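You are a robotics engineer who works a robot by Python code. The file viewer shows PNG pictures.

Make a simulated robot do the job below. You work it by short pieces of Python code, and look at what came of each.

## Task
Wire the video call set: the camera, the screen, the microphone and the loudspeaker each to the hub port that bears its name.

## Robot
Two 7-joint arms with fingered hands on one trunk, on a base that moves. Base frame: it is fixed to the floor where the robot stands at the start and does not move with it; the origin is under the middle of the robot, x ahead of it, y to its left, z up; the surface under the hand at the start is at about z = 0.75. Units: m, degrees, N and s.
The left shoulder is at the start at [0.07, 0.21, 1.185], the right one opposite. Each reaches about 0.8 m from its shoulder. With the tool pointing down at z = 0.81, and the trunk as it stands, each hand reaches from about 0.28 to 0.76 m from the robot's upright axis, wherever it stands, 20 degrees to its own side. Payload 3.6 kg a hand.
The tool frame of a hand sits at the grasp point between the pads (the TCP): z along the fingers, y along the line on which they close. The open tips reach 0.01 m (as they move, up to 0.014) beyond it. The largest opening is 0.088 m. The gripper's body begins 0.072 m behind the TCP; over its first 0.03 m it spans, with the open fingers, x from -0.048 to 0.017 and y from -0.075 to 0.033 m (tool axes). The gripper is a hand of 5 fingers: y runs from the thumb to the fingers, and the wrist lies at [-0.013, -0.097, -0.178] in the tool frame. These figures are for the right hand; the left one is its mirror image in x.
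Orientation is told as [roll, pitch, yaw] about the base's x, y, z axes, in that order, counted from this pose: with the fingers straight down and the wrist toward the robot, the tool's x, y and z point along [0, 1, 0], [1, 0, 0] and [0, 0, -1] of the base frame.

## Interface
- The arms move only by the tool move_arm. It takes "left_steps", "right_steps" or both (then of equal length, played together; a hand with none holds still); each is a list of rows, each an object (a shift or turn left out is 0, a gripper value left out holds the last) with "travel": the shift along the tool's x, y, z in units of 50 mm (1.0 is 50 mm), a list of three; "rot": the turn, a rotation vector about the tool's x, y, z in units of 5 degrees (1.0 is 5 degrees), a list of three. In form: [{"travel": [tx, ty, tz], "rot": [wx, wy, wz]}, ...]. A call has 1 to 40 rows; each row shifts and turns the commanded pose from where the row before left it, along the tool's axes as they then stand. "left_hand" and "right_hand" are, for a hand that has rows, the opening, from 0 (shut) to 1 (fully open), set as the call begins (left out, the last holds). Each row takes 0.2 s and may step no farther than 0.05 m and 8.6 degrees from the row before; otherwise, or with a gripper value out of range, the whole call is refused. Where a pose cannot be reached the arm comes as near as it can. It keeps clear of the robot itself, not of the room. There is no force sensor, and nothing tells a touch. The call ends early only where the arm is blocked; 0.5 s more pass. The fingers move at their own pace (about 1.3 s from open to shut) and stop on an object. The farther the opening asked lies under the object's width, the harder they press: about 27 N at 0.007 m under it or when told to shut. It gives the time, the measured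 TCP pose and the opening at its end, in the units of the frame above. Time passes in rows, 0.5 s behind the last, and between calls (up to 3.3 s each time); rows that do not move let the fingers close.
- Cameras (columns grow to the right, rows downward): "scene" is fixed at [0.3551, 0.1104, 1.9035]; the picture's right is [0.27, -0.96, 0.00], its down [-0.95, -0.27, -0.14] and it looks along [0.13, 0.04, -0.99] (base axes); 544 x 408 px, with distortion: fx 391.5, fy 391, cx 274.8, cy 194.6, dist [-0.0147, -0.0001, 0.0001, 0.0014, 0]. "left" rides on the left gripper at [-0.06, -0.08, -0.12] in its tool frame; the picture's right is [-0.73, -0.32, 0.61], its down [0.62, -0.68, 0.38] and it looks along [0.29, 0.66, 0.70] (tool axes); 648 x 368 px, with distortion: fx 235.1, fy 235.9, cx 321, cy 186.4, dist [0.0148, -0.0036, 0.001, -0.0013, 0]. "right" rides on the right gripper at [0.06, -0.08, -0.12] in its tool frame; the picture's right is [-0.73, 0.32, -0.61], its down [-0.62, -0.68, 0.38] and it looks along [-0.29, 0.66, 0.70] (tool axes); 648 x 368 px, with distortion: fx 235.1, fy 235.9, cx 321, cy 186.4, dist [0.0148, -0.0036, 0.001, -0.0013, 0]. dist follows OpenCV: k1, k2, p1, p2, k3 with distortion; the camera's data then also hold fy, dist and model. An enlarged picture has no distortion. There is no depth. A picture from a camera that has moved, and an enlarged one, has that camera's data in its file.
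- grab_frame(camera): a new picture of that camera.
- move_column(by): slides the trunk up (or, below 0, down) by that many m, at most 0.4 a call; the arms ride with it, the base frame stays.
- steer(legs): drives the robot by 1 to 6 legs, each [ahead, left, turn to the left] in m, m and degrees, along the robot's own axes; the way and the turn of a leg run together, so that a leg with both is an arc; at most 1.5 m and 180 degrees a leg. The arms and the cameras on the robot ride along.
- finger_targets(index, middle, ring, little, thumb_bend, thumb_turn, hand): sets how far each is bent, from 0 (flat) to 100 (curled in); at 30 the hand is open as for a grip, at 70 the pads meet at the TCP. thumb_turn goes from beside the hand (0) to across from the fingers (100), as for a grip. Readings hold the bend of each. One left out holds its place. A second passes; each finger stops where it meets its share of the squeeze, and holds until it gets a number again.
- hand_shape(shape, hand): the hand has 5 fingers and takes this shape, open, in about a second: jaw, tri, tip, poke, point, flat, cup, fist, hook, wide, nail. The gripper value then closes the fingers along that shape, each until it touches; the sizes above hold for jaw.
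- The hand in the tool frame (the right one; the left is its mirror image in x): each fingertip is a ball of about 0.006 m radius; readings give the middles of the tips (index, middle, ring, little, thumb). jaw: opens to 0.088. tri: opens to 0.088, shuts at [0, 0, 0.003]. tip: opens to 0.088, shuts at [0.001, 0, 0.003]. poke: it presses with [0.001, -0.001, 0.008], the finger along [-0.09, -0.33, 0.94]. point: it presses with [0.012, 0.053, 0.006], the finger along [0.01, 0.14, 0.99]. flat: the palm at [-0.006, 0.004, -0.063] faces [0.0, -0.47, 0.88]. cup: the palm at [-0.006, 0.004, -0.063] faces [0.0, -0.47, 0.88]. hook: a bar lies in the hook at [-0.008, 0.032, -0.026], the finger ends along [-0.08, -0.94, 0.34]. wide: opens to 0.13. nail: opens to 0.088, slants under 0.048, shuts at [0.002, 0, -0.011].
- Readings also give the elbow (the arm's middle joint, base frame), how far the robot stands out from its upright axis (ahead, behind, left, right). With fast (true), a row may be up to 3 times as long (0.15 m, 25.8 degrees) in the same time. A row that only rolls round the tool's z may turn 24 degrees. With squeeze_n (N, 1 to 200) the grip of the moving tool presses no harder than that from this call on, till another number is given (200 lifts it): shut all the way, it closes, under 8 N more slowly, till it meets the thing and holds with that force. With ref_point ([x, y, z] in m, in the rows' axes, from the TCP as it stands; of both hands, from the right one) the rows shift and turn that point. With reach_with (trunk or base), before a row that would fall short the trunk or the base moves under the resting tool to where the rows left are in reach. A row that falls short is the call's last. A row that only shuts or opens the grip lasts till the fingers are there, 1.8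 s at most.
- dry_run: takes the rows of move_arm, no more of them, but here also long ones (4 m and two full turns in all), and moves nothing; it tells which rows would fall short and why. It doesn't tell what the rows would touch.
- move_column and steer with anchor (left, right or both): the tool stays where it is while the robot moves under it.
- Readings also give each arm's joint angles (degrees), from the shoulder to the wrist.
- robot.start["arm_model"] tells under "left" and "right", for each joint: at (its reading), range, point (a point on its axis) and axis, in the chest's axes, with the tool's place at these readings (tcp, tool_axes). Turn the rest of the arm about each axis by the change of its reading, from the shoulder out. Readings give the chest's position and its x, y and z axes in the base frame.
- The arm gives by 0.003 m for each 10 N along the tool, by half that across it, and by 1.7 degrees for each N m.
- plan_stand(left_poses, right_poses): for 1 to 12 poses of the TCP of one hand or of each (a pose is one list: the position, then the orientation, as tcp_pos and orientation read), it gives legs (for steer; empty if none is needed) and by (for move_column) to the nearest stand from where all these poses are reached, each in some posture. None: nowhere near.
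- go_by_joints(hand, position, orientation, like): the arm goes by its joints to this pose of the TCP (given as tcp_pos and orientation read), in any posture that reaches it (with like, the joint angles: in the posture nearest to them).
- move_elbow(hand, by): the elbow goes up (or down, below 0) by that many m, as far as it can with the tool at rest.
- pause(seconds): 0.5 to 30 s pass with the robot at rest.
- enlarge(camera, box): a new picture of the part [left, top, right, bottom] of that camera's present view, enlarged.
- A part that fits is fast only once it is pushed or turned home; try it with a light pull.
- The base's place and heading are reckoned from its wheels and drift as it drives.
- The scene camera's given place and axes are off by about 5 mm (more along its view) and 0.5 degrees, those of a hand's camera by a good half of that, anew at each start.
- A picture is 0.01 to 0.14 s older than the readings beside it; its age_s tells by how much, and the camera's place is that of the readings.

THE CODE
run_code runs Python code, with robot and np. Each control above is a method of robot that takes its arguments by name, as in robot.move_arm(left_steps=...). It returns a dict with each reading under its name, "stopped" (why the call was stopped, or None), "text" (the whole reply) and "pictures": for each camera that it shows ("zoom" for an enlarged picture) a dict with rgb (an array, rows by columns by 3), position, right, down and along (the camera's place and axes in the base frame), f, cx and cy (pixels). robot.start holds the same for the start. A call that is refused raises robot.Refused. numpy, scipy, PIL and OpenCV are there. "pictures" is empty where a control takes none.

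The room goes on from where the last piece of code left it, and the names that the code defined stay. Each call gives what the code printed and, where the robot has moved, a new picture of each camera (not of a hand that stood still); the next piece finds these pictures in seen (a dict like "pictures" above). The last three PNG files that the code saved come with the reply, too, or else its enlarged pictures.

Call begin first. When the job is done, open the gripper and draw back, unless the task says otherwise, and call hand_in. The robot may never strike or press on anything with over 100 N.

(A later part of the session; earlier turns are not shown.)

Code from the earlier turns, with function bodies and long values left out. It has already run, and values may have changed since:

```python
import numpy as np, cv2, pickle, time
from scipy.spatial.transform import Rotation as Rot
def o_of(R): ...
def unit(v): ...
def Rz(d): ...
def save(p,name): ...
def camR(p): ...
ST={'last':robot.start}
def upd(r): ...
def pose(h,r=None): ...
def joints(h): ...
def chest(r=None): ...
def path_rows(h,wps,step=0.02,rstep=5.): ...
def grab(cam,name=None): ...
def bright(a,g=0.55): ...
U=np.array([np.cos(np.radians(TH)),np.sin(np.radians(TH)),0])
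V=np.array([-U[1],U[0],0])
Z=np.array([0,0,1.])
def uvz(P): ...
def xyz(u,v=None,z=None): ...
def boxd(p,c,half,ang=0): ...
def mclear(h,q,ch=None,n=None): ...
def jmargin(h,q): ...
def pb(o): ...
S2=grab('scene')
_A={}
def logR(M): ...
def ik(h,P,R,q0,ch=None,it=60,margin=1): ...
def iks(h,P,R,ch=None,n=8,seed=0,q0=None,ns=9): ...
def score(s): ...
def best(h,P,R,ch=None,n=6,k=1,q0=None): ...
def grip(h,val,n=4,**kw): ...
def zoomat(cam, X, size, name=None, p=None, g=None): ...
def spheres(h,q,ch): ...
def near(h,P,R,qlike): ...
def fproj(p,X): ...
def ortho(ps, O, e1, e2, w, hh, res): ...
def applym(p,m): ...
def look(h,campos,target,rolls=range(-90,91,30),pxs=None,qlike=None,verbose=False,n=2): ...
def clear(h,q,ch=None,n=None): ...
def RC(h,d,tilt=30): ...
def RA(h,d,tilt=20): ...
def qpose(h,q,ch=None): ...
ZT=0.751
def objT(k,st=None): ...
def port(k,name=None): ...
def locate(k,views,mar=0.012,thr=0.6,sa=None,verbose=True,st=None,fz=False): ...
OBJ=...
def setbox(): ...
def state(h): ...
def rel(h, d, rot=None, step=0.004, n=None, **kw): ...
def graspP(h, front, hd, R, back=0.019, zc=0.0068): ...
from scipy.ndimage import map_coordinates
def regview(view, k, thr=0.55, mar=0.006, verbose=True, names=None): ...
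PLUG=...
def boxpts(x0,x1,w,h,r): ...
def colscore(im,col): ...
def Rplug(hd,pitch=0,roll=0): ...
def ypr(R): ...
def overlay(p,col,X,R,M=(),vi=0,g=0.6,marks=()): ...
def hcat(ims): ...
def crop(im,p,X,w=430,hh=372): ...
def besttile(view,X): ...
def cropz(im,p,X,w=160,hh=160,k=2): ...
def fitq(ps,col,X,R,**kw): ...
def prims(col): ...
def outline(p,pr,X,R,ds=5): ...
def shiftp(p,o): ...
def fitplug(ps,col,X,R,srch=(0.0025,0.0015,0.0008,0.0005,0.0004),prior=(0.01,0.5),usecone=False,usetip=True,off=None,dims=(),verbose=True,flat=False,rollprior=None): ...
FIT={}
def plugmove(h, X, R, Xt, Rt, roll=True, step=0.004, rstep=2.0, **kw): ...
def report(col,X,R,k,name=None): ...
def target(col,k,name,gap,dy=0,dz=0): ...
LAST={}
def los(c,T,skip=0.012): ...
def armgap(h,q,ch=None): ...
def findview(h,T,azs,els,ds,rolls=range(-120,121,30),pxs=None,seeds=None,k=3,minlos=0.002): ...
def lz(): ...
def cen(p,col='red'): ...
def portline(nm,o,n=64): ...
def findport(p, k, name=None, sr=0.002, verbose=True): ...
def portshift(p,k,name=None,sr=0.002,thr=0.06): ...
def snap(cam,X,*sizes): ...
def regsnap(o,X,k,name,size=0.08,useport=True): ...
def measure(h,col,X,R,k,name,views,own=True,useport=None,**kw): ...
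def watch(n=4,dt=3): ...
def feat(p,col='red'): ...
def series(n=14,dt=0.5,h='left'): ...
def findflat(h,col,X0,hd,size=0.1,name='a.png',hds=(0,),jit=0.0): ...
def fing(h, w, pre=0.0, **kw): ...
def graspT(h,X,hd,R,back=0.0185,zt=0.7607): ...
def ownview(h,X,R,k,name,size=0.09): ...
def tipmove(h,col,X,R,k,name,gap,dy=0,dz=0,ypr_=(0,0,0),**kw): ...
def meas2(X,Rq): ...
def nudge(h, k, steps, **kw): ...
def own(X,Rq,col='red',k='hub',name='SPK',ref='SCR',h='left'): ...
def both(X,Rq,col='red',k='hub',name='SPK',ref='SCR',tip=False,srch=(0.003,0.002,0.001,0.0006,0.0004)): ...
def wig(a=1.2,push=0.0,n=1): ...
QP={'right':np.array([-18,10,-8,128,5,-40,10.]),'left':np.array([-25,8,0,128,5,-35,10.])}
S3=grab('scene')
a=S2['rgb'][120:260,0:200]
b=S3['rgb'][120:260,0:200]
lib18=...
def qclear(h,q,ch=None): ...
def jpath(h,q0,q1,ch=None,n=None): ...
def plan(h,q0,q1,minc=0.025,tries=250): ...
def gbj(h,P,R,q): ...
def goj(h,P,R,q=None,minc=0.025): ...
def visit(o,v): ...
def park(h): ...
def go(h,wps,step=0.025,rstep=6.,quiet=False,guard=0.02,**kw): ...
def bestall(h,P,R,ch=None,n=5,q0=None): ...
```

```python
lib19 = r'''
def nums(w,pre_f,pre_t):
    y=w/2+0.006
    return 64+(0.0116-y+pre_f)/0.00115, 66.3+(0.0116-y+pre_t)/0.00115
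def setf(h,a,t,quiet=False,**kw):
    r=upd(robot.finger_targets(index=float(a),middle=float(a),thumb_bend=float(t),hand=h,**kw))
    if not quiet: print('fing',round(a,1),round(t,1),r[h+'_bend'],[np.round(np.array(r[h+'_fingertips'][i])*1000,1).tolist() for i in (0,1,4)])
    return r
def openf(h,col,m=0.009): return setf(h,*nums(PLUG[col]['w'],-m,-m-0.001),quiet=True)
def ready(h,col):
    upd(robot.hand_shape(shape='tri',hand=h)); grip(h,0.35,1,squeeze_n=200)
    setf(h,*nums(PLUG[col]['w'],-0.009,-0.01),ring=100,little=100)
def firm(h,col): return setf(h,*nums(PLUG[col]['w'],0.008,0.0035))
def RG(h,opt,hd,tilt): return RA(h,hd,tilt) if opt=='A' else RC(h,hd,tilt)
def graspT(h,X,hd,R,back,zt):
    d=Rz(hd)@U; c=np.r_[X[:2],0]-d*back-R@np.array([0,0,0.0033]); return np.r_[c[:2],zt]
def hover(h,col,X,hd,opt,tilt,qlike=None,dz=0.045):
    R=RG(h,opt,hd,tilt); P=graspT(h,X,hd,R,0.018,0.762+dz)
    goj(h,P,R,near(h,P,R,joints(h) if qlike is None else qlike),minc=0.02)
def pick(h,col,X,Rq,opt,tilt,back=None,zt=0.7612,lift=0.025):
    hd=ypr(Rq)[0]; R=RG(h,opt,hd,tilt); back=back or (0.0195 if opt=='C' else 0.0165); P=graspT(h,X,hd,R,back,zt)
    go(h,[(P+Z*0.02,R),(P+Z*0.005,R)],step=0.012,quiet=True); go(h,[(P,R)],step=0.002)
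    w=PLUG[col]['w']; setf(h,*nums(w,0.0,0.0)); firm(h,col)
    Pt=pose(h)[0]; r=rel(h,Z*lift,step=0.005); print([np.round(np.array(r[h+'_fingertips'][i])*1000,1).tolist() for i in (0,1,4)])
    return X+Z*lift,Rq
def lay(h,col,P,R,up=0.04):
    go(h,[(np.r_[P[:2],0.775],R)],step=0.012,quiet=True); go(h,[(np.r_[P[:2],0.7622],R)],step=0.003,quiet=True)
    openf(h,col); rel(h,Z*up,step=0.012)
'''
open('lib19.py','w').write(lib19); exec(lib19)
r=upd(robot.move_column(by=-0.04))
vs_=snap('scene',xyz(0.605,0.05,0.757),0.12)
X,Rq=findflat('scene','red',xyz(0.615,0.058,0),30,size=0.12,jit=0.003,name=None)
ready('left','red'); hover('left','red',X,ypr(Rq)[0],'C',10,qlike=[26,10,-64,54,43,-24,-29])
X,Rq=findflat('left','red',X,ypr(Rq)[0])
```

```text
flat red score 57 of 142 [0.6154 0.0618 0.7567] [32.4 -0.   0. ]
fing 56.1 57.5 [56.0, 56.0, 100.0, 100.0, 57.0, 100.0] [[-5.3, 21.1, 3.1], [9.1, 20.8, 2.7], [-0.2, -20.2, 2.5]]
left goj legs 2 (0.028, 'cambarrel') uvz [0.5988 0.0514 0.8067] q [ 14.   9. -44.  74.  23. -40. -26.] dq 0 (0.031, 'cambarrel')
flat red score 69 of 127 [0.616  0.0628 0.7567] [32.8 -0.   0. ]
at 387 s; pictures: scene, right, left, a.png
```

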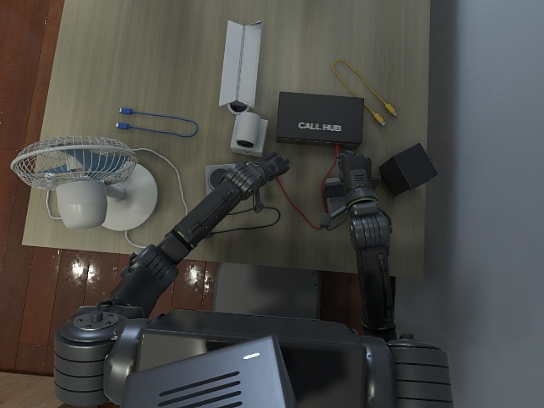

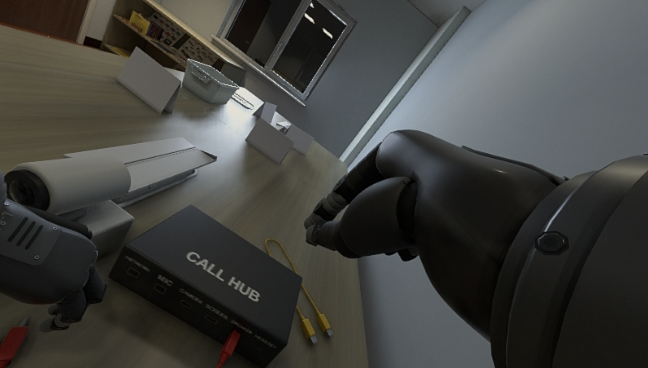

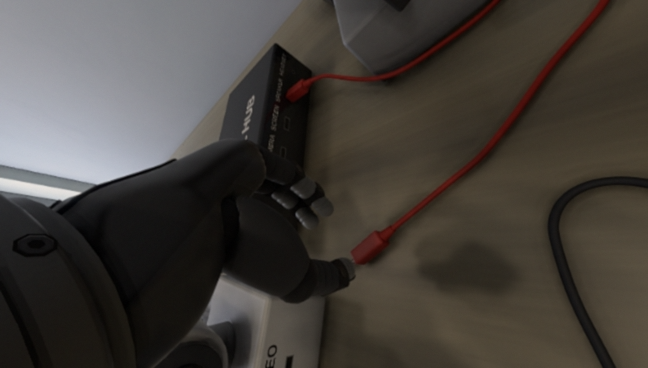

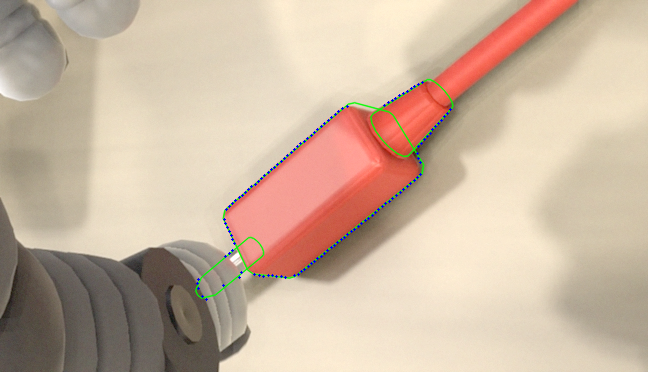

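```python
X,Rq=pick('left','red',X,Rq,'C',10)
vl=snap('left',X-Rq[:,0]*0.015,0.09)
X1,R1,M,pp=fitplug([dict(vl[1],usetip=False)],'red',X,Rq,srch=(0.004,0.003,0.002,0.001,0.0006,0.0004),usecone=True,prior=(0.001,0.3)); save(overlay(pp[0],'red',X1,R1,M),'a.png')
go('left',[(xyz(0.535,0.07,0.786),RC('left',90,10))],step=0.012)
lay('left','red',xyz(0.535,0.07,0),RC('left',90,10))
```

```text
left at uvz [0.5989 0.0513 0.7613] err mm [ 0.2  0.7 -0.1] q [ 15.   6. -45.  60.  24. -31. -29.] (0.065, 'mic')
fing 63.9 66.2 [61.0, 63.0, 100.0, 100.0, 64.0, 100.0] [[-4.1, 16.8, 1.8], [8.7, 13.0, 3.7], [-0.7, -8.2, 2.4]]
fing 70.9 69.3 [63.0, 67.0, 100.0, 100.0, 69.0, 100.0] [[-3.6, 8.6, 4.1], [9.0, 7.2, 4.6], [-0.4, -10.4, 3.1]]
left asked mm [ 0.  0. 25.] got [-0.2 -1.  23. ] rot [0.2 0.  0.3] uvz [0.5984 0.0509 0.7853] w 0.0057
[[-3.3, 8.9, 5.5], [9.0, 7.2, 4.6], [0.3, -10.5, 3.0]]
fit red n [56] med 0.02 score 43 front [0.6143 0.0679 0.7784] ypr [36.8 -5.1 -7. ] off [0.] 
left at uvz [0.5344 0.0689 0.7874] err mm [ 0.6  1.1 -1.4] q [ -2.  -2. -40.  78. -38. -57.  52.] (0.126, 'screen')
left asked mm [ 0.  0. 40.] got [-0.6  0.9 39.8] rot [0. 0. 0.] uvz [0.5356 0.0705 0.8025] w 0.0275
at 403 s; pictures: scene, left, a.png
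```

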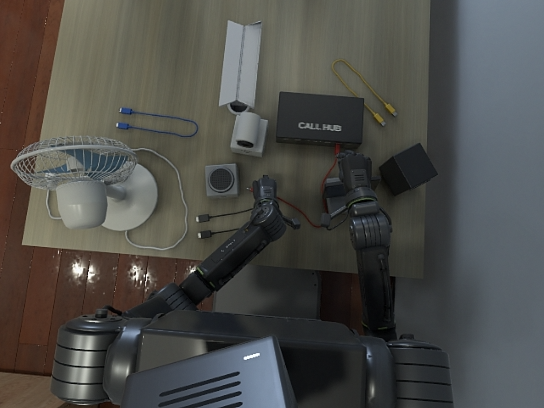

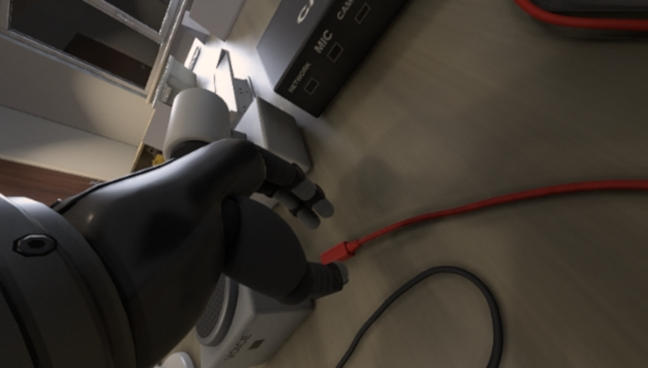

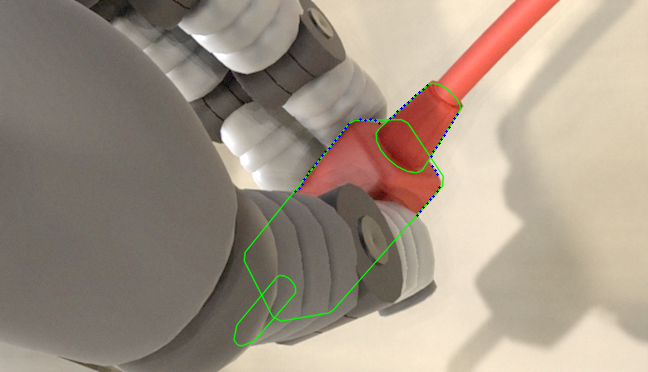

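```python
QP['left']=np.array([-28,5,-8,128,5,-35,10.])
park('left')
X,Rq=findflat('scene','red',xyz(0.537,0.09,0),80,size=0.12,jit=0.004,hds=(-12,0,12),name=None)
ready('right','red'); hover('right','red',X,ypr(Rq)[0],'A',6,qlike=[9,6,-55,68,-27,-51,83])
X,Rq=findflat('right','red',X,ypr(Rq)[0])
```

```text
left goj legs 2 (0.003, 'body') uvz [0.5457 0.1787 0.9923] q [-28.   5.  -8. 128.   5. -35.  10.] dq 0 (0.001, 'body')
flat red score 21 of 65 [0.5374 0.0829 0.7567] [82.4  0.  -0. ]
fing 56.1 57.5 [56.0, 56.0, 100.0, 100.0, 57.0, 100.0] [[4.1, 21.3, 3.1], [-9.2, 20.4, 3.1], [0.3, -20.7, 2.7]]
right goj legs 1 (0.042, 'body') uvz [0.5351 0.0649 0.8072] q [  4.   6. -52.  83. -26. -59.  72.] dq 4 (0.05, 'table')
flat red score 28 of 50 [0.5395 0.0901 0.7567] [74.8 -0.  -0. ]
at 411 s; pictures: scene, right, left, a.png
```

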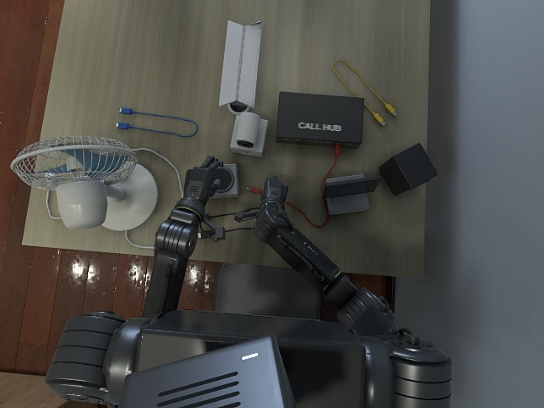

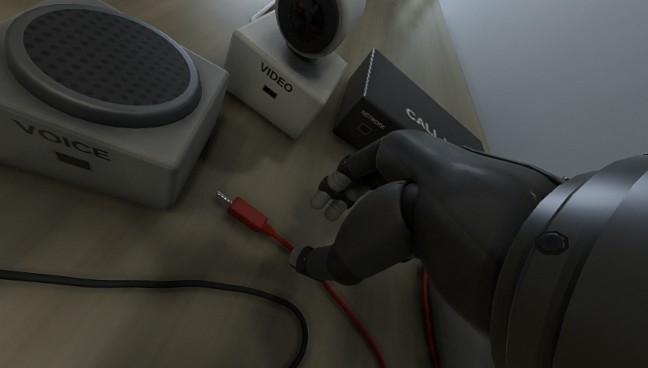

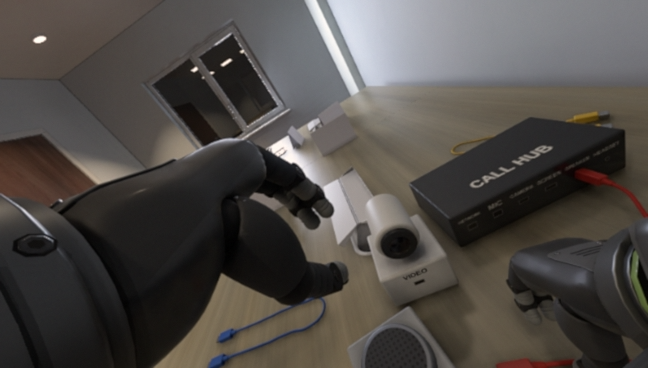

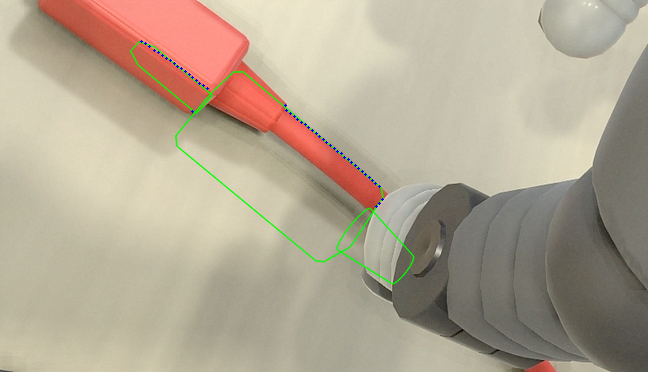

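```python
lib20 = r'''
def detect(ps,col,c,size=0.16,res=0.0004):
    d=PLUG[col]; u,v,_=uvz(np.asarray(c)); z=ZT+d['h']/2
    im,m=ortho(ps,xyz(u+size/2,v+size/2,z),-V,-U,size,size,res)
    if col=='black':
        g=cv2.GaussianBlur(im,(0,0),1).astype(np.float32); s=g.sum(2)+18; k=((g[...,0]-g[...,2])/s<0.035)&(g.mean(2)<0.8*np.median(g.mean(2)[m]))
    else: k=colscore(cv2.GaussianBlur(im,(0,0),1),col)>0.5
    k=(k&m).astype(np.uint8); r=int(0.0045/res); b=cv2.morphologyEx(k,cv2.MORPH_OPEN,cv2.getStructuringElement(cv2.MORPH_ELLIPSE,(2*r+1,2*r+1)))
    n,lab,st,cs=cv2.connectedComponentsWithStats(b); out=[]
    for i in range(1,n):
        A=st[i,4]*res**2
        if not 0.00018<A<0.0014: continue
        ys,xs=np.nonzero(lab==i); Pn=np.c_[xs,ys]-cs[i]; e=np.linalg.svd(Pn,full_matrices=False)[2][0]
        def cnt(sg):
            t=cs[i]+sg*e*0.027/res; mk=np.zeros_like(k); cv2.circle(mk,(int(t[0]),int(t[1])),int(0.007/res),1,-1); return int((k&mk).sum())
        if cnt(1)>cnt(-1): e=-e
        dd=-e[0]*V-e[1]*U; C=xyz(u+size/2-cs[i][1]*res,v+size/2-cs[i][0]*res,z)
        out.append((np.linalg.norm((C-np.asarray(c))[:2]),C+dd*0.015,float(np.degrees(np.arctan2(dd@V,dd@U)))))
    out.sort(key=lambda t:t[0]); print('blobs',[(uvz(o[1]).round(3)[:2].tolist(),round(o[2])) for o in out])
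    return [(o[1],o[2]) for o in out]
def findplug(cam,col,c,size=0.16,**kw):
    b=detect(snap(cam,np.r_[c[:2],0.757],size*1.3),col,c,size)
    if not b: raise RuntimeError('no plug')
    return findflat(cam,col,b[0][0],b[0][1],hds=(-10,0,10),jit=0.003,size=0.1 if cam!='scene' else 0.12,**kw)
'''
open('lib20.py','w').write(lib20); exec(lib20)
X,Rq=findplug('right','red',xyz(0.545,0.1,0))
X2,R2=findplug('scene','red',xyz(0.545,0.1,0),name=None)
```

```text
blobs [([0.55, 0.117], 79)]
flat red score 103 of 160 [0.5499 0.1178 0.7567] [79.2 -0.  -0. ]
blobs [([0.55, 0.117], 79)]
flat red score 46 of 139 [0.5492 0.1183 0.7567] [79.2 -0.   0.1]
at 411 s; pictures: a.png
```

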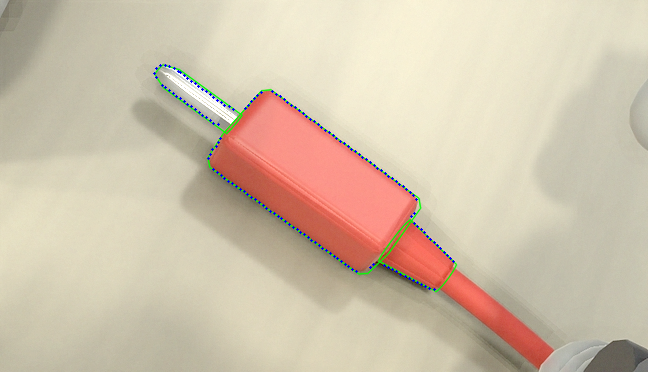

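```python
R=RG('right','A',79.2,6); P=graspT('right',X,79.2,R,0.0165,0.7612); q,e,_=ik('right',P,R,joints('right')); print(q.round(0),e,armgap('right',q),{k:round(v,3) for k,v in clear('right',q).items() if v<0.05})
X,Rq=pick('right','red',X,Rq,'A',6)
def inhand(h,col,X,R,name='a.png',prior=(0.003,0.3),srch=(0.004,0.003,0.002,0.001,0.0006,0.0004),**kw):
    z=snap(h,X-R[:,0]*0.004,0.06)[1]
    X,R,M,pp=fitplug([z],col,X,R,srch=srch,usecone=False,prior=prior,**kw); P,Rh=pose(h)
    print('in tool: front',(Rh.T@(X-P)*1000).round(1))
    if name: save(overlay(pp[0],col,X,R,M),name)
    LAST['z']=z; return X,R
X,Rq=inhand('right','red',X,Rq)
```

```text
[  8.  -5. -51.  60. -34. -51.  83.] 5.3154988075137075e-06 0.07262777305650588 {'table': 0.001, 'mic': 0.031}
right at uvz [0.5465 0.1033 0.763 ] err mm [ 0.3 -2.1 -1.8] q [ 12.  -2. -60.  61. -30. -55.  89.] (0.099, 'mic')
fing 63.9 66.2 [63.0, 63.0, 100.0, 100.0, 66.0, 100.0] [[5.1, 14.0, 2.6], [-8.5, 14.5, 3.6], [1.1, -11.5, 3.0]]
fing 70.9 69.3 [64.0, 67.0, 100.0, 100.0, 70.0, 100.0] [[4.8, 8.0, 5.3], [-9.5, 6.7, 5.1], [1.1, -11.5, 3.0]]
right asked mm [ 0.  0. 25.] got [-0.1 -0.8 22.3] rot [0.  0.1 0.1] uvz [0.5466 0.1022 0.7866] w 0.0051
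[[6.0, 8.3, 5.0], [-9.9, 8.5, 6.5], [1.0, -10.7, 2.6]]
fit red n [71] med 0.10 score 36 front [0.5485 0.1172 0.7778] ypr [84.2 14.7  3.7] off [0.] 
in tool: front [14.1 -1.  10.3]
at 418 s; pictures: scene, right, a.png
```

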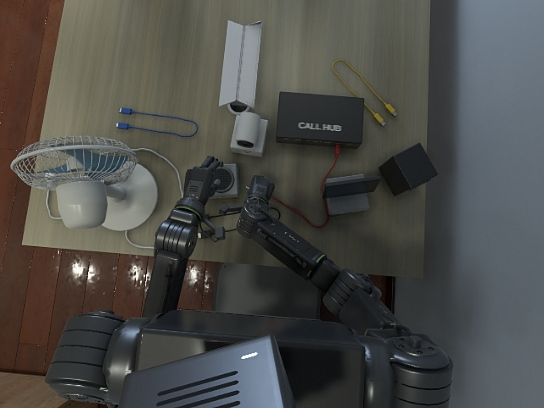

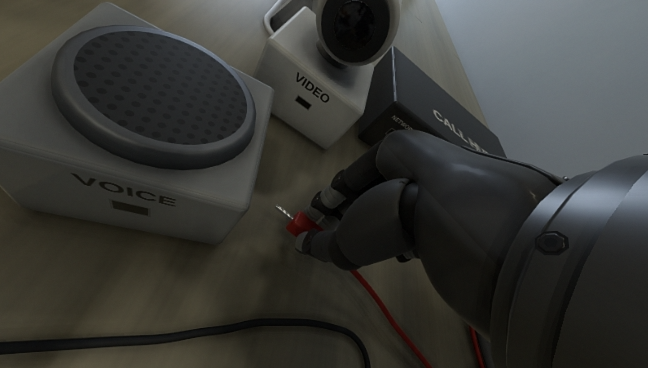

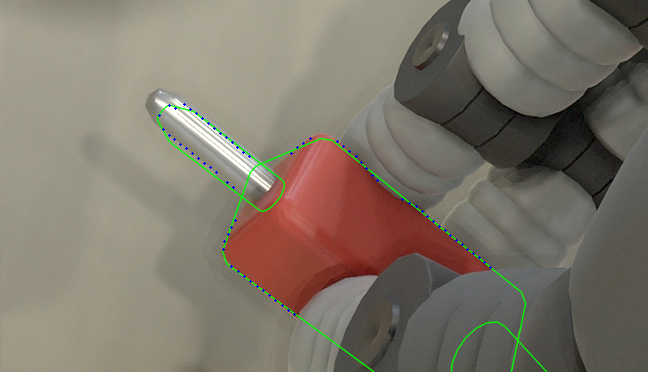

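```python
def multifit(ps,col,X,R,dp=(-6,0,6),dd=(-0.003,0,0.003),dr=(0,),**kw):
    o=[]; a=ypr(R); ray_=unit(X-ps[0]['position'])
    for p_ in dp:
      for r_ in dr:
        for d_ in dd:
            FIT['score']=0; f=fitplug(ps,col,X+ray_*d_,Rplug(a[0],a[1]+p_,a[2]+r_),verbose=False,**kw); o.append((FIT['score'],f))
    o.sort(key=lambda t:-t[0])
    for s,f in o[:3]: print('  score %.0f/%d'%(s,len(f[2])),uvz(f[0]),ypr(f[1]).round(1))
    return o[0][1]
z=LAST['z']; X0=xyz(0.5499,0.1178,0.7567+0.0236)
f=multifit([z],'red',X0,Rplug(80,0,0),dp=(-8,0,8),srch=(0.003,0.002,0.001,0.0006,0.0004),prior=(0.003,0.3))
a=overlay(f[3][0],'red',f[0],f[1],f[2])
o=findview('left',X0,(120,150,180),(30,45),(0.2,0.28),k=2)
save(a,'a.png')
```

```text
score 58/91 [0.5494 0.1174 0.7769] [73.9  1.1  5.5]
  score 57/87 [0.5492 0.1174 0.7772] [74.2  1.7  4.6]
  score 55/90 [0.5493 0.1177 0.7772] [72.1 -1.9 23.1]
1.16 (150, 45, 0.28, 0, (532, 150)) tcp [0.468 0.278 0.867] [-37.   2.   4. 116.   4. -29.  15.] (0.061, 'mic') gap 0.068
1.16 (150, 45, 0.28, 30, (532, 150)) tcp [0.506 0.267 0.905] [-35.  13.  -3. 118.  -0. -23.   3.] (0.046, 'fanhead') gap 0.066
at 418 s; pictures: a.png
```

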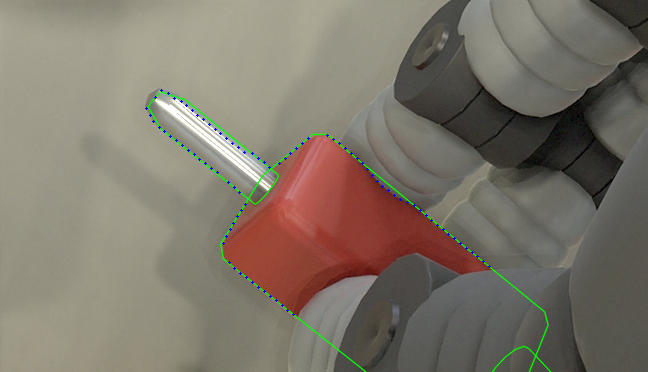

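```python
def simpath(h,wps,n=5,q0=None):
    q=joints(h) if q0 is None else q0; P,R=pose(h)
    for P1,R1 in wps:
        rv=logR(R.T@R1); worst=(9,); em=0
        for t in np.linspace(0,1,n+1)[1:]:
            q,e,_=ik(h,P+(P1-P)*t,R@Rot.from_rotvec(rv*t).as_matrix(),q); cl=clear(h,q); cl.pop('table'); k=min(cl,key=cl.get)
            worst=min(worst,(round(cl[k],3),k),(round(armgap(h,q),3),'arm')); em=max(em,e)
        print(uvz(P1).round(3),q.round(0),'m%.0f'%jmargin(h,q),worst,'err %.4f'%em); P,R=P1,R1
    return q
W=[(xyz(0.54,0.04,0.85),RA('right',75,15)),(xyz(0.58,-0.03,1.0),RA('right',60,40)),(xyz(0.64,-0.12,1.11),RA('right',50,60)),(xyz(0.65,-0.28,1.08),RA('right',45,55)),(xyz(0.56,-0.345,1.01),RA('right',40,40)),(xyz(0.49,-0.34,0.89),RA('right',35,20)),(xyz(0.52,-0.375,0.81),RA('right',35,10))]
simpath('right',W)
```

```text
[0.54 0.04 0.85] [  5.  16. -55.  97. -20. -63.  84.] m18 (0.043, 'mic') err 0.0000
[ 0.58 -0.03  1.  ] [ -1.  30. -38. 124. -10. -62.  96.] m19 (0.047, 'screen') err 0.0000
[ 0.64 -0.12  1.11] [ -3.  38. -19. 130.   2. -51. 108.] m14 (0.114, 'screen') err 0.0000
[ 0.65 -0.28  1.08] [-15.  58.  -3. 118.  16. -33. 110.] m26 (0.041, 'wall') err 0.0000
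[ 0.56  -0.345  1.01 ] [-41.  58.  12. 120.  10. -35. 110.] m24 (0.035, 'wall') err 0.0000
[ 0.49 -0.34  0.89] [-34.  48.  -5. 113.  -6. -51. 106.] m30 (0.04, 'speaker') err 0.0000
[ 0.52  -0.375  0.81 ] [-15.  43. -17.  90.  -5. -49.  97.] m32 (0.042, 'speaker') err 0.0000
at 418 s; pictures: none, as the robot has not moved
```

```python
go('right',W[:3],step=0.02); state('right')
vl=snap('left',xyz(0.62,-0.12,0.9),0.6); save(bright(vl[1]),'a.png')
```

```text
right at uvz [ 0.6411 -0.1206  1.1076] err mm [-1.1  0.6  2.4] q [ -3.  39. -19. 130.   1. -50. 109.] (0.114, 'wall')
right uvz [ 0.6411 -0.1206  1.1076] ori [ 60.3  -0.1 -28.8] w 0.0051 q [ -3.  39. -19. 130.   1. -50. 109.] clear (0.114, 'wall') arm (0.114, 'wall') chest z 1.365
at 427 s; pictures: scene, right, a.png
```

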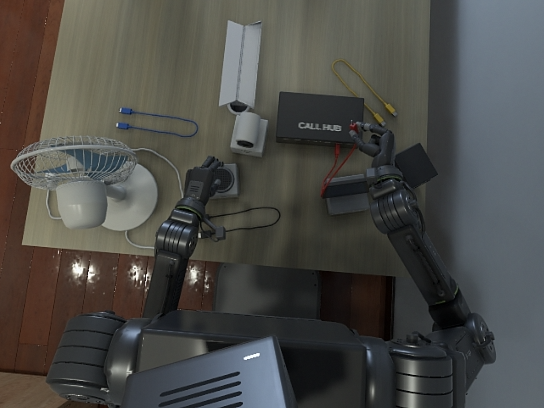

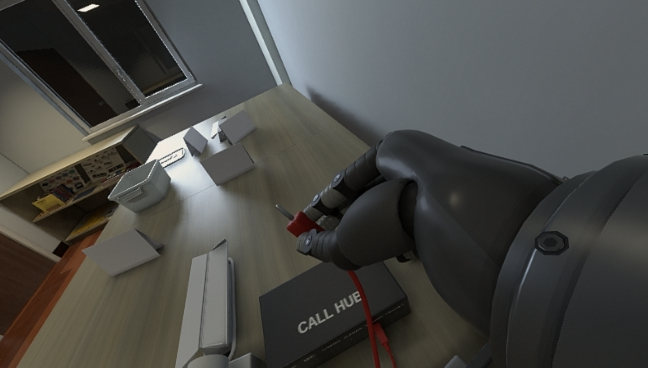

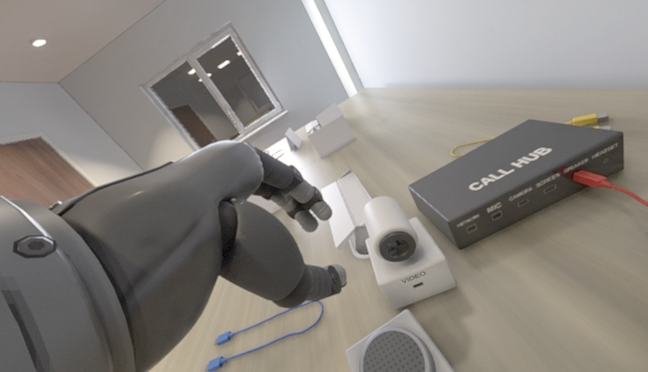

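```python
v=look('left',xyz(0.46,0.14,1.02),xyz(0.6,-0.12,0.86),rolls=(-30,0,30)); goj('left',*v)
vl=snap('left',xyz(0.6,-0.12,0.87),0.45); save(bright(vl[1]),'a.png')
```

```text
view roll -30 (520, 150) tcp [0.544 0.116 0.891] m29 (0.062, 'mic') [-17.   6. -10. 104.  34. -41.  11.]
left goj legs 1 (0.0, 'body') uvz [0.5444 0.1158 0.8917] q [-17.   7. -11. 105.  34. -40.  12.] dq 1 (0.04, 'body')
at 428 s; pictures: scene, left, a.png
```

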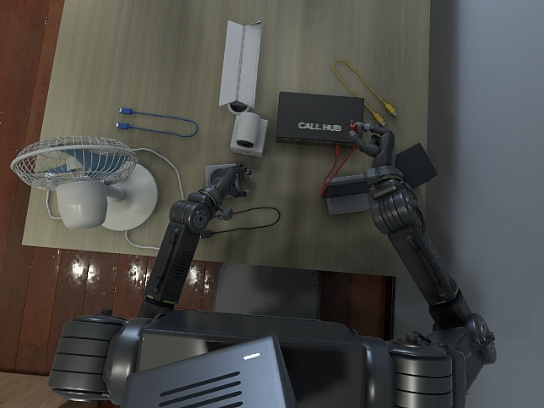

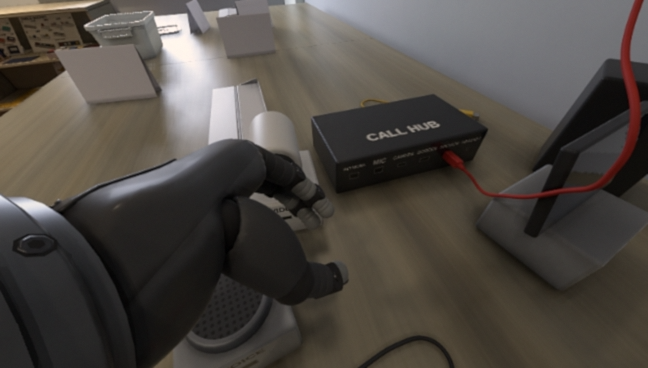

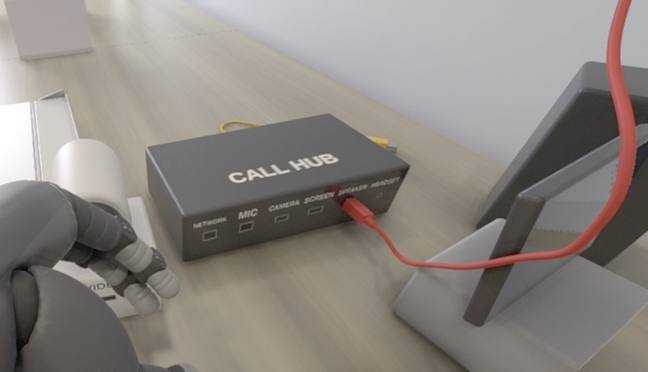

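```python
W=[(xyz(0.73,-0.11,1.165),RA('right',45,65))]; simpath('right',W)
go('right',W,step=0.012)
a=bright(snap('left',xyz(0.6,-0.12,0.9),0.55)[1])
W=[(xyz(0.73,-0.25,1.135),RA('right',35,60))]; simpath('right',W)
go('right',W,step=0.012)
save(hcat([a,bright(snap('left',xyz(0.6,-0.12,0.9),0.55)[1])]),'a.png')
```

```text
[ 0.73  -0.11   1.165] [ 17.  30. -22. 118.   3. -56. 107.] m25 (0.123, 'wall') err 0.0000
right at uvz [ 0.729  -0.1104  1.1651] err mm [ 1.   0.4 -0.1] q [ 16.  30. -22. 119.   3. -57. 107.] (0.157, 'wall')
[ 0.73  -0.25   1.135] [  9.  41. -10. 114.   9. -52. 108.] m29 (0.101, 'wall') err 0.0000
right at uvz [ 0.7311 -0.2503  1.1344] err mm [-1.1  0.3  0.6] q [  8.  42. -10. 114.   9. -52. 108.] (0.098, 'wall')
at 435 s; pictures: scene, right, a.png
```

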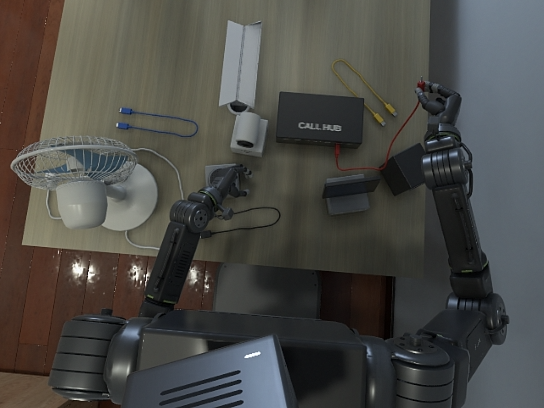

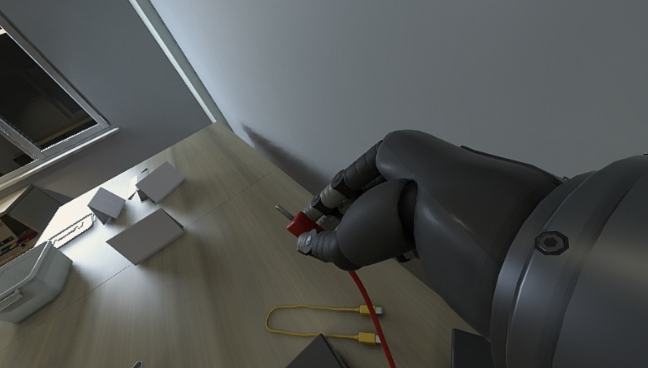

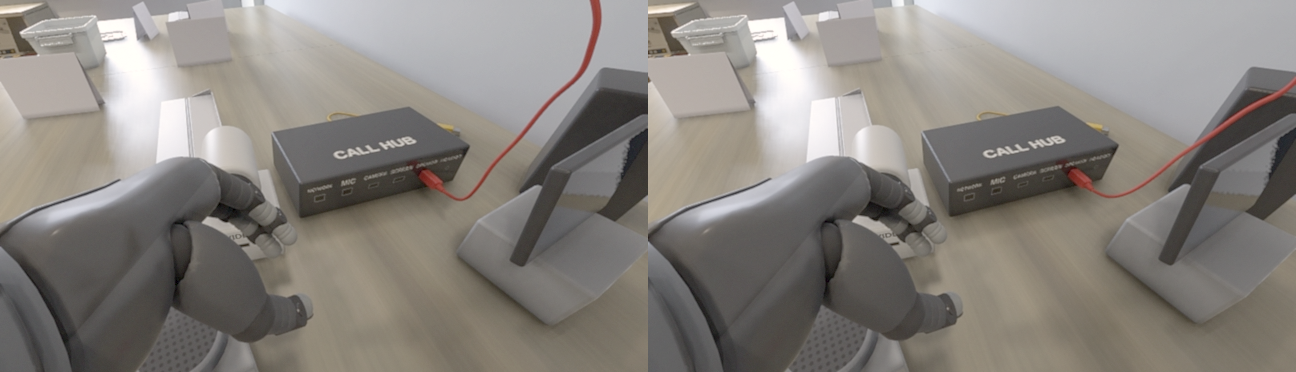

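```python
W=[(xyz(0.69,-0.34,1.07),RA('right',30,50)),(xyz(0.59,-0.375,1.02),RA('right',30,40))]; simpath('right',W)
go('right',W,step=0.012); state('right')
vs_=snap('scene',xyz(0.6,-0.25,0.85),0.4); save(bright(vs_[1]),'a.png')
```

```text
[ 0.69 -0.34  1.07] [ -4.  49.  -4. 110.  12. -48. 108.] m33 (0.066, 'wall') err 0.0000
[ 0.59  -0.375  1.02 ] [-30.  54.   9. 117.  10. -46. 109.] m27 (0.046, 'wall') err 0.0000
right at uvz [ 0.5905 -0.3747  1.0198] err mm [-0.5 -0.3  0.2] q [-30.  54.  10. 117.  10. -45. 110.] (0.045, 'wall')
right uvz [ 0.5905 -0.3747  1.0198] ori [ 40.    0.  -48.6] w 0.0051 q [-30.  54.  10. 117.  10. -45. 110.] clear (0.045, 'wall') arm (0.045, 'wall') chest z 1.365
at 442 s; pictures: scene, right, a.png
```

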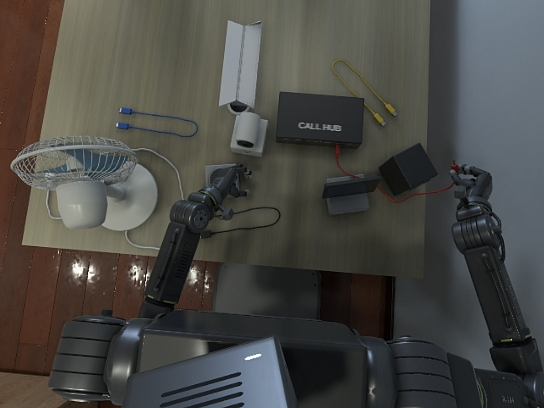

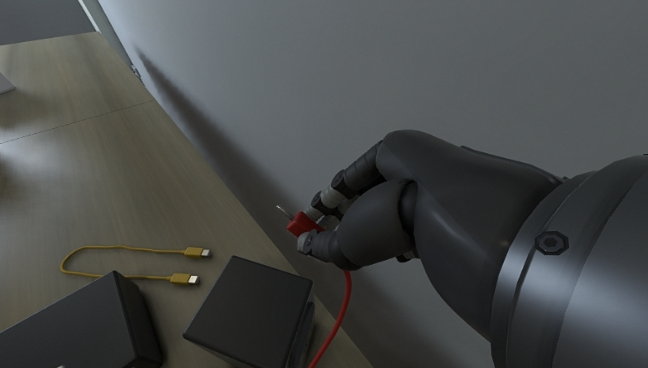

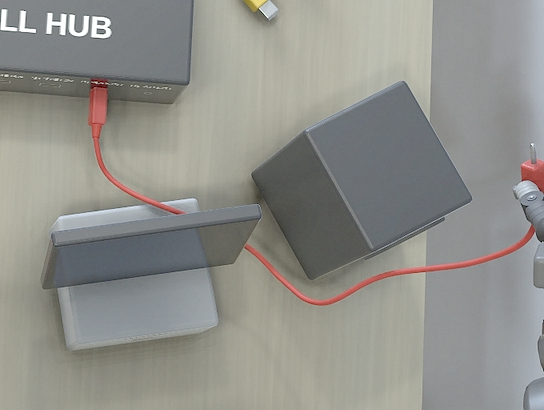

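```python
Pf,Rf=LAST['z']['tcp']; GT=(Rf.T@(f[0]-Pf),Rf.T@f[1])
def held(h): P,R=pose(h); return P+R@GT[0],R@GT[1]
def tcp_for(X,Rp): R=Rp@GT[1].T; return X-R@GT[0],R
Xt,Rt=target('red','spk',None,0.035); Pt,Rh=tcp_for(Xt,Rplug(31.4,0,ypr(f[1])[2])); print(uvz(Pt),o_of(Rh))
W=[(xyz(0.51,-0.36,0.93),RA('right',33,22)),(Pt+Z*0.03,Rh),(Pt,Rh)]; simpath('right',W)
go('right',W,step=0.012); state('right')
X,Rq=held('right'); X,Rq=inhand('right','red',X,Rq)
o=findview('left',port('spk')-objT('spk')[1][:,0]*0.008,(135,145,155),(15,25,35),(0.2,0.27,0.34),rolls=range(-90,91,30),seeds=[np.array([20,0,-60,90,0,-40,0.])],k=4)
```

```text
[ 0.5306 -0.3801  0.7945] [  4.7793  -0.203  -42.4515]
[ 0.51 -0.36  0.93] [-34.  52.  -0. 117.   1. -53. 105.] m27 (0.047, 'wall') err 0.0000
[ 0.531 -0.38   0.825] [-11.  45. -20.  91.  -2. -55.  92.] m26 (0.032, 'speaker') err 0.0000
[ 0.531 -0.38   0.795] [ -8.  41. -22.  83.  -5. -51.  93.] m30 (0.026, 'speaker') err 0.0001
right at uvz [ 0.5314 -0.3806  0.7953] err mm [-0.8  0.5 -0.8] q [ -9.  41. -21.  84.  -5. -51.  93.] (0.064, 'speaker')
right uvz [ 0.5314 -0.3806  0.7953] ori [  4.6  -0.2 -42.6] w 0.0051 q [ -9.  41. -21.  84.  -5. -51.  93.] clear (0.027, 'speaker') arm (0.064, 'speaker') chest z 1.364
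fit red n [86] med 0.05 score 59 front [ 0.5424 -0.3703  0.7878] ypr [30.  -2.8 25.9] off [0.] 
in tool: front [14.3 -1.8  8.7]
0.99 (135, 15, 0.34, 60, (522, 280)) tcp [ 0.47  -0.192  0.927] [  1. -10. -58.  53.   3.  45. -31.] (0.07, 'screen') gap 0.062
0.84 (135, 25, 0.34, 60, (522, 280)) tcp [ 0.489 -0.212  0.957] [ -1.  -9. -56.  69.   2.  20. -31.] (0.072, 'screen') gap 0.040
0.78 (135, 25, 0.34, 30, (522, 280)) tcp [ 0.509 -0.175  0.931] [ -7. -14. -45.  62.   8.  31. -18.] (0.034, 'screen') gap 0.079
0.76 (135, 25, 0.34, 60, (430, 150)) tcp [ 0.5   -0.198  0.924] [ -2. -13. -60.  74. -64. -21.  10.] (0.045, 'screen') gap 0.038
at 450 s; pictures: scene, right, a.png
```

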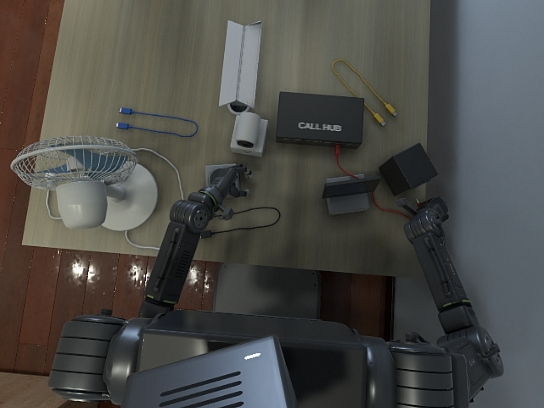

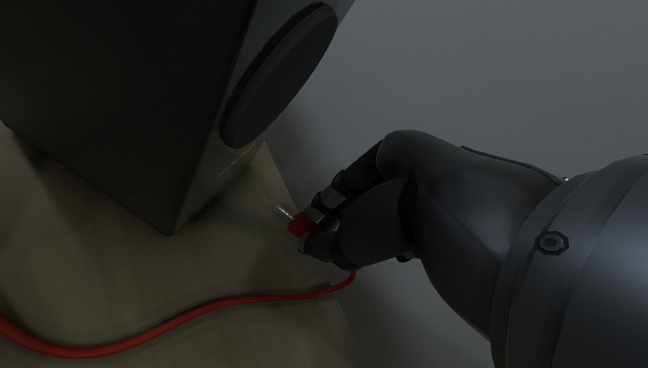

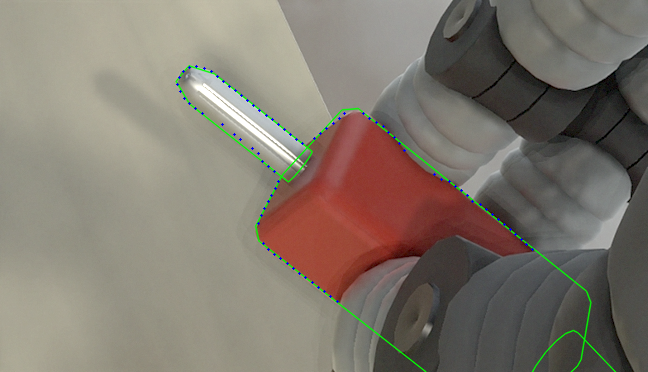

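```python
VS=o[0]; visit('left',VS)
vl=snap('left',port('spk')-objT('spk')[1][:,0]*0.02,0.12,0.07); vr=snap('right',port('spk')-objT('spk')[1][:,0]*0.015,0.1)
save(hcat([bright(vl[1]),bright(vr[1])]),'a.png')
locate('spk',[vl],sa=0.3,thr=0.4); findport(vl[1],'spk',None,0.004); findport(vr[1],'spk',None,0.004)
```

```text
left goj legs 2 (0.005, 'body') uvz [ 0.471  -0.1919  0.927 ] q [  9.  -6. -76.  54.  31.  47. -45.] dq 28 (0.017, 'body')
spk [ 0.5852 -0.3458 31.4   ] moved mm [ 1.  -0.2] deg 0.00 dz -0.0 all/0:0.89,0.0 txt/0:0.97,0.0
port spk SPK left off mm [ 0.79 -0.01] score 0.14
port spk SPK right off mm [-0.24 -1.31] score 0.15
at 454 s; pictures: scene, left, a.png
```

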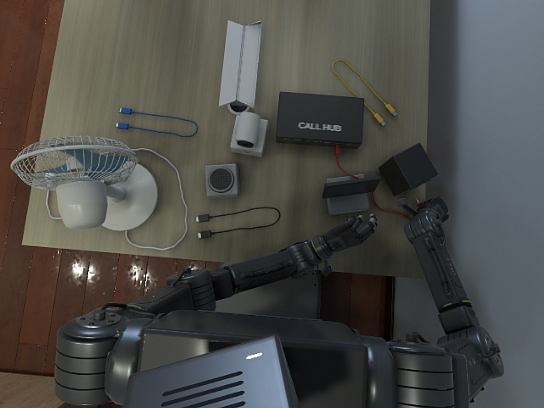

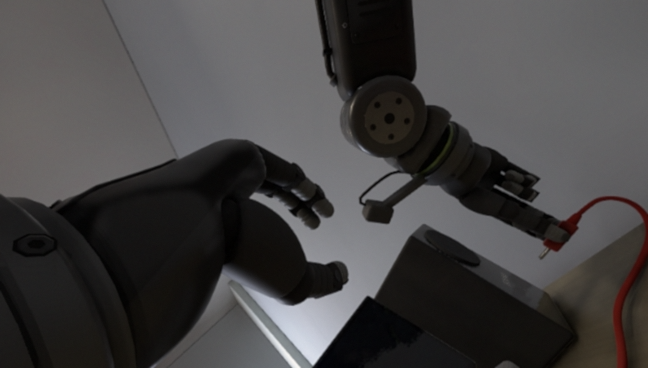

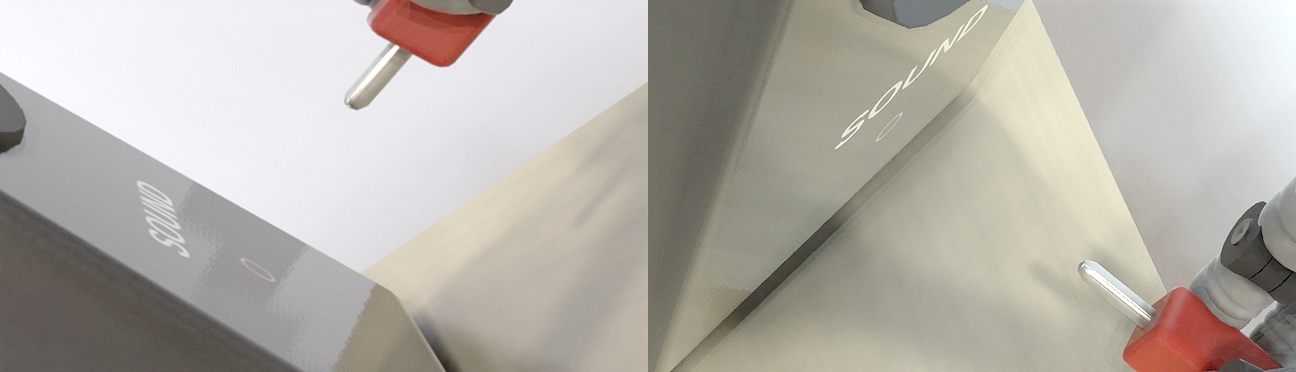

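```python
lib21 = r'''
def turnto(z,a_pt,b_pt):
    CR=camR(z); a=CR@unit(a_pt-z['position']); b=CR@unit(b_pt-z['position']); return applym(z,np.r_[np.cross(a,b),0,0,0])
TIE={}
def tied(cam,X,k,ref,size=0.06,sr=0.004,keep=False,thr=0.08):
    # zoom on X, with the camera turned so that the port ref of k falls where it is seen
    g=grab(cam); z=zoomat(cam,X,size,p=g); C=port(k,ref); O,Ro=objT(k)
    if keep and cam in TIE:
        # the camera has not moved: use the earlier pose
        z=dict(z); z.update(TIE[cam]); return z
    zp=zoomat(cam,C,0.05,p=g); c,s=findport(zp,k,ref,sr)
    if s>thr: z=turnto(z,C,C+Ro[:,1]*c[0]+Z*c[1])
    else: print('  not tied')
    TIE[cam]={a:z[a] for a in('position','right','down','along')}; LAST['zp'+cam]=zp
    return z
def fitshow(vs,col,X,R,k,name,multi=False,**kw):
    kw.setdefault('srch',(0.003,0.002,0.001,0.0006,0.0004))
    X,R,M,pp=multifit(vs,col,X,R,**kw) if multi else fitplug(vs,col,X,R,**kw)
    report(col,X,R,k,name); LAST.update(vs=vs,pp=pp,M=M)
    ims=[overlay(p,col,X,R,M,i,marks=[port(k,name)]) for i,p in enumerate(pp)]
    save(hcat(ims if len(ims)<3 else [crop(a,p,X) for a,p in zip(ims,pp)]),'a.png'); return X,R
'''
open('lib21.py','w').write(lib21); exec(lib21)
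OBJ['spk']=np.array([0.5848,-0.3457,31.4])
vs=[tied('right',X,'spk',None),tied('left',X,'spk',None)]
X,Rq=fitshow(vs,'red',X,Rq,'spk',None,srch=(0.005,0.003,0.002,0.001,0.0006,0.0004),off=[0.0002,0.0002],dims=('w','h','L'))
```

```text
port spk SPK right off mm [-1.8  -4.29] score 0.22
port spk SPK left off mm [-0.4  -0.55] score 0.23
fit red n [87, 90] med 0.06 score 116 front [ 0.5428 -0.3711  0.788 ] ypr [33.   2.7 25. ] off [0. 0.] {'w': np.float64(10.5), 'h': np.float64(12.14), 'L': np.float64(13.81)}
TIP (in,left,up) mm [-35.23   0.59   4.17] FRONT [-49.02   0.21   3.53] ypr [ 1.6  2.7 25. ]
at 454 s; pictures: a.png
```

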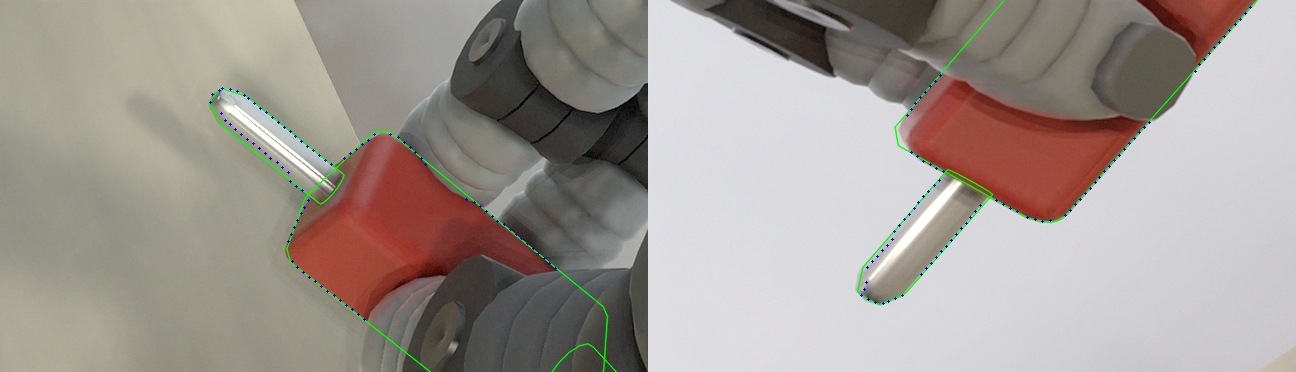

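```python
lib22 = r'''
def findport(p,k,name=None,sr=0.003,verbose=True):
    # shift (3D, across the line of sight) at which this picture shows the port
    nm=name or k.upper(); O,R=objT(k); C=port(k,name); dark=k in('hub','spk')
    lg=np.log(cv2.GaussianBlur(cv2.cvtColor(np.asarray(p['rgb']).astype(np.uint8),cv2.COLOR_RGB2GRAY).astype(np.float32),(0,0),0.6)+8)
    d=unit(C-p['position']); e1=unit(np.cross(d,Z)); e2=np.cross(e1,d)
    def score(a,b):
        def I(o):
            L=portline(nm,o); W=C+L[:,:1]*R[:,1]+L[:,1:]*Z+(a[...,None]*e1+b[...,None]*e2)[...,None,:]; uv=fproj(p,W)
            return map_coordinates(lg,[uv[...,1],uv[...,0]],order=1,mode='nearest')
        if dark: x=I(0.00045); return np.clip(np.minimum(x-I(-0.0006),x-I(0.0016)),-0.05,0.4).mean(-1)
        return np.clip(I(0.0003)-I(-0.0003),-0.05,0.9).mean(-1)
    c=np.zeros(2)
    for r_,s_ in ((sr,0.0001),(0.0002,0.00002)):
        g=np.arange(-r_,r_+1e-9,s_); A,B=np.meshgrid(g+c[0],g+c[1]); S=score(A,B)
        w=np.maximum(S-(S.max()-0.08*abs(S.max())),0)+1e-12*(S==S.max()); i=np.argmax(S)
        c=np.array([A.flat[i],B.flat[i]]) if r_==sr else np.array([(w*A).sum(),(w*B).sum()])/w.sum()
    if verbose: print('port',k,nm,p['cam'],'off mm',(c*1000).round(2),'score %.2f'%S.max())
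    return c[0]*e1+c[1]*e2,S.max()
def tied(cam,X,k,ref,size=0.06,sr=0.004,keep=False,thr=0.08):
    g=grab(cam); z=zoomat(cam,X,size,p=g); C=port(k,ref)
    if keep and cam in TIE:
        z=dict(z); z.update(TIE[cam]); return z
    zp=zoomat(cam,C,0.05,p=g); c,s=findport(zp,k,ref,sr)
    if s>thr: z=turnto(z,C,C+c); zp=turnto(zp,C,C+c)
    else: print('  not tied')
    TIE[cam]={a:z[a] for a in('position','right','down','along')}; LAST['zp'+cam]=zp
    return z
def portpic(cam,k,name):
    zp=LAST['zp'+cam]; im=np.ascontiguousarray(bright(zp)); O,R=objT(k); L=portline(name or k.upper(),0.00045)
    for q in fproj(zp,port(k,name)+L[:,:1]*R[:,1]+L[:,1:]*Z)[::2]: cv2.circle(im,(int(round(q[0])),int(round(q[1]))),0,(255,0,0),-1)
    return cropz(im,zp,port(k,name),240,160,1)
'''
open('lib22.py','w').write(lib22); exec(lib22)
PLUG['red'].update(w=0.0113,h=0.0113,BL=0.030,L=0.0138)
vs=[tied('right',X,'spk',None),tied('left',X,'spk',None)]
X,Rq=fitshow(vs,'red',X,Rplug(32,1,10),'spk',None,multi=True,dp=(0,),dd=(0,),dr=(-20,-10,0,10,20),off=[0.0002,0.0002])
save(hcat([portpic('right','spk',None),portpic('left','spk',None)]),'b.png')
```

```text
port spk SPK right off mm [-1.86  2.49] score 0.24
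port spk SPK left off mm [ 0.1  -0.42] score 0.23
  score 109/149 [ 0.5388 -0.3691  0.7891] [32.9  2.6  2.2]
  score 108/148 [ 0.5388 -0.3691  0.7891] [32.9  2.6  2.2]
  score 108/148 [ 0.5388 -0.3691  0.7891] [32.9  2.6  2.2]
TIP (in,left,up) mm [-37.69   4.4    5.26] FRONT [-51.47   4.04   4.64] ypr [1.5 2.6 2.2]
at 454 s; pictures: a.png, b.png
```

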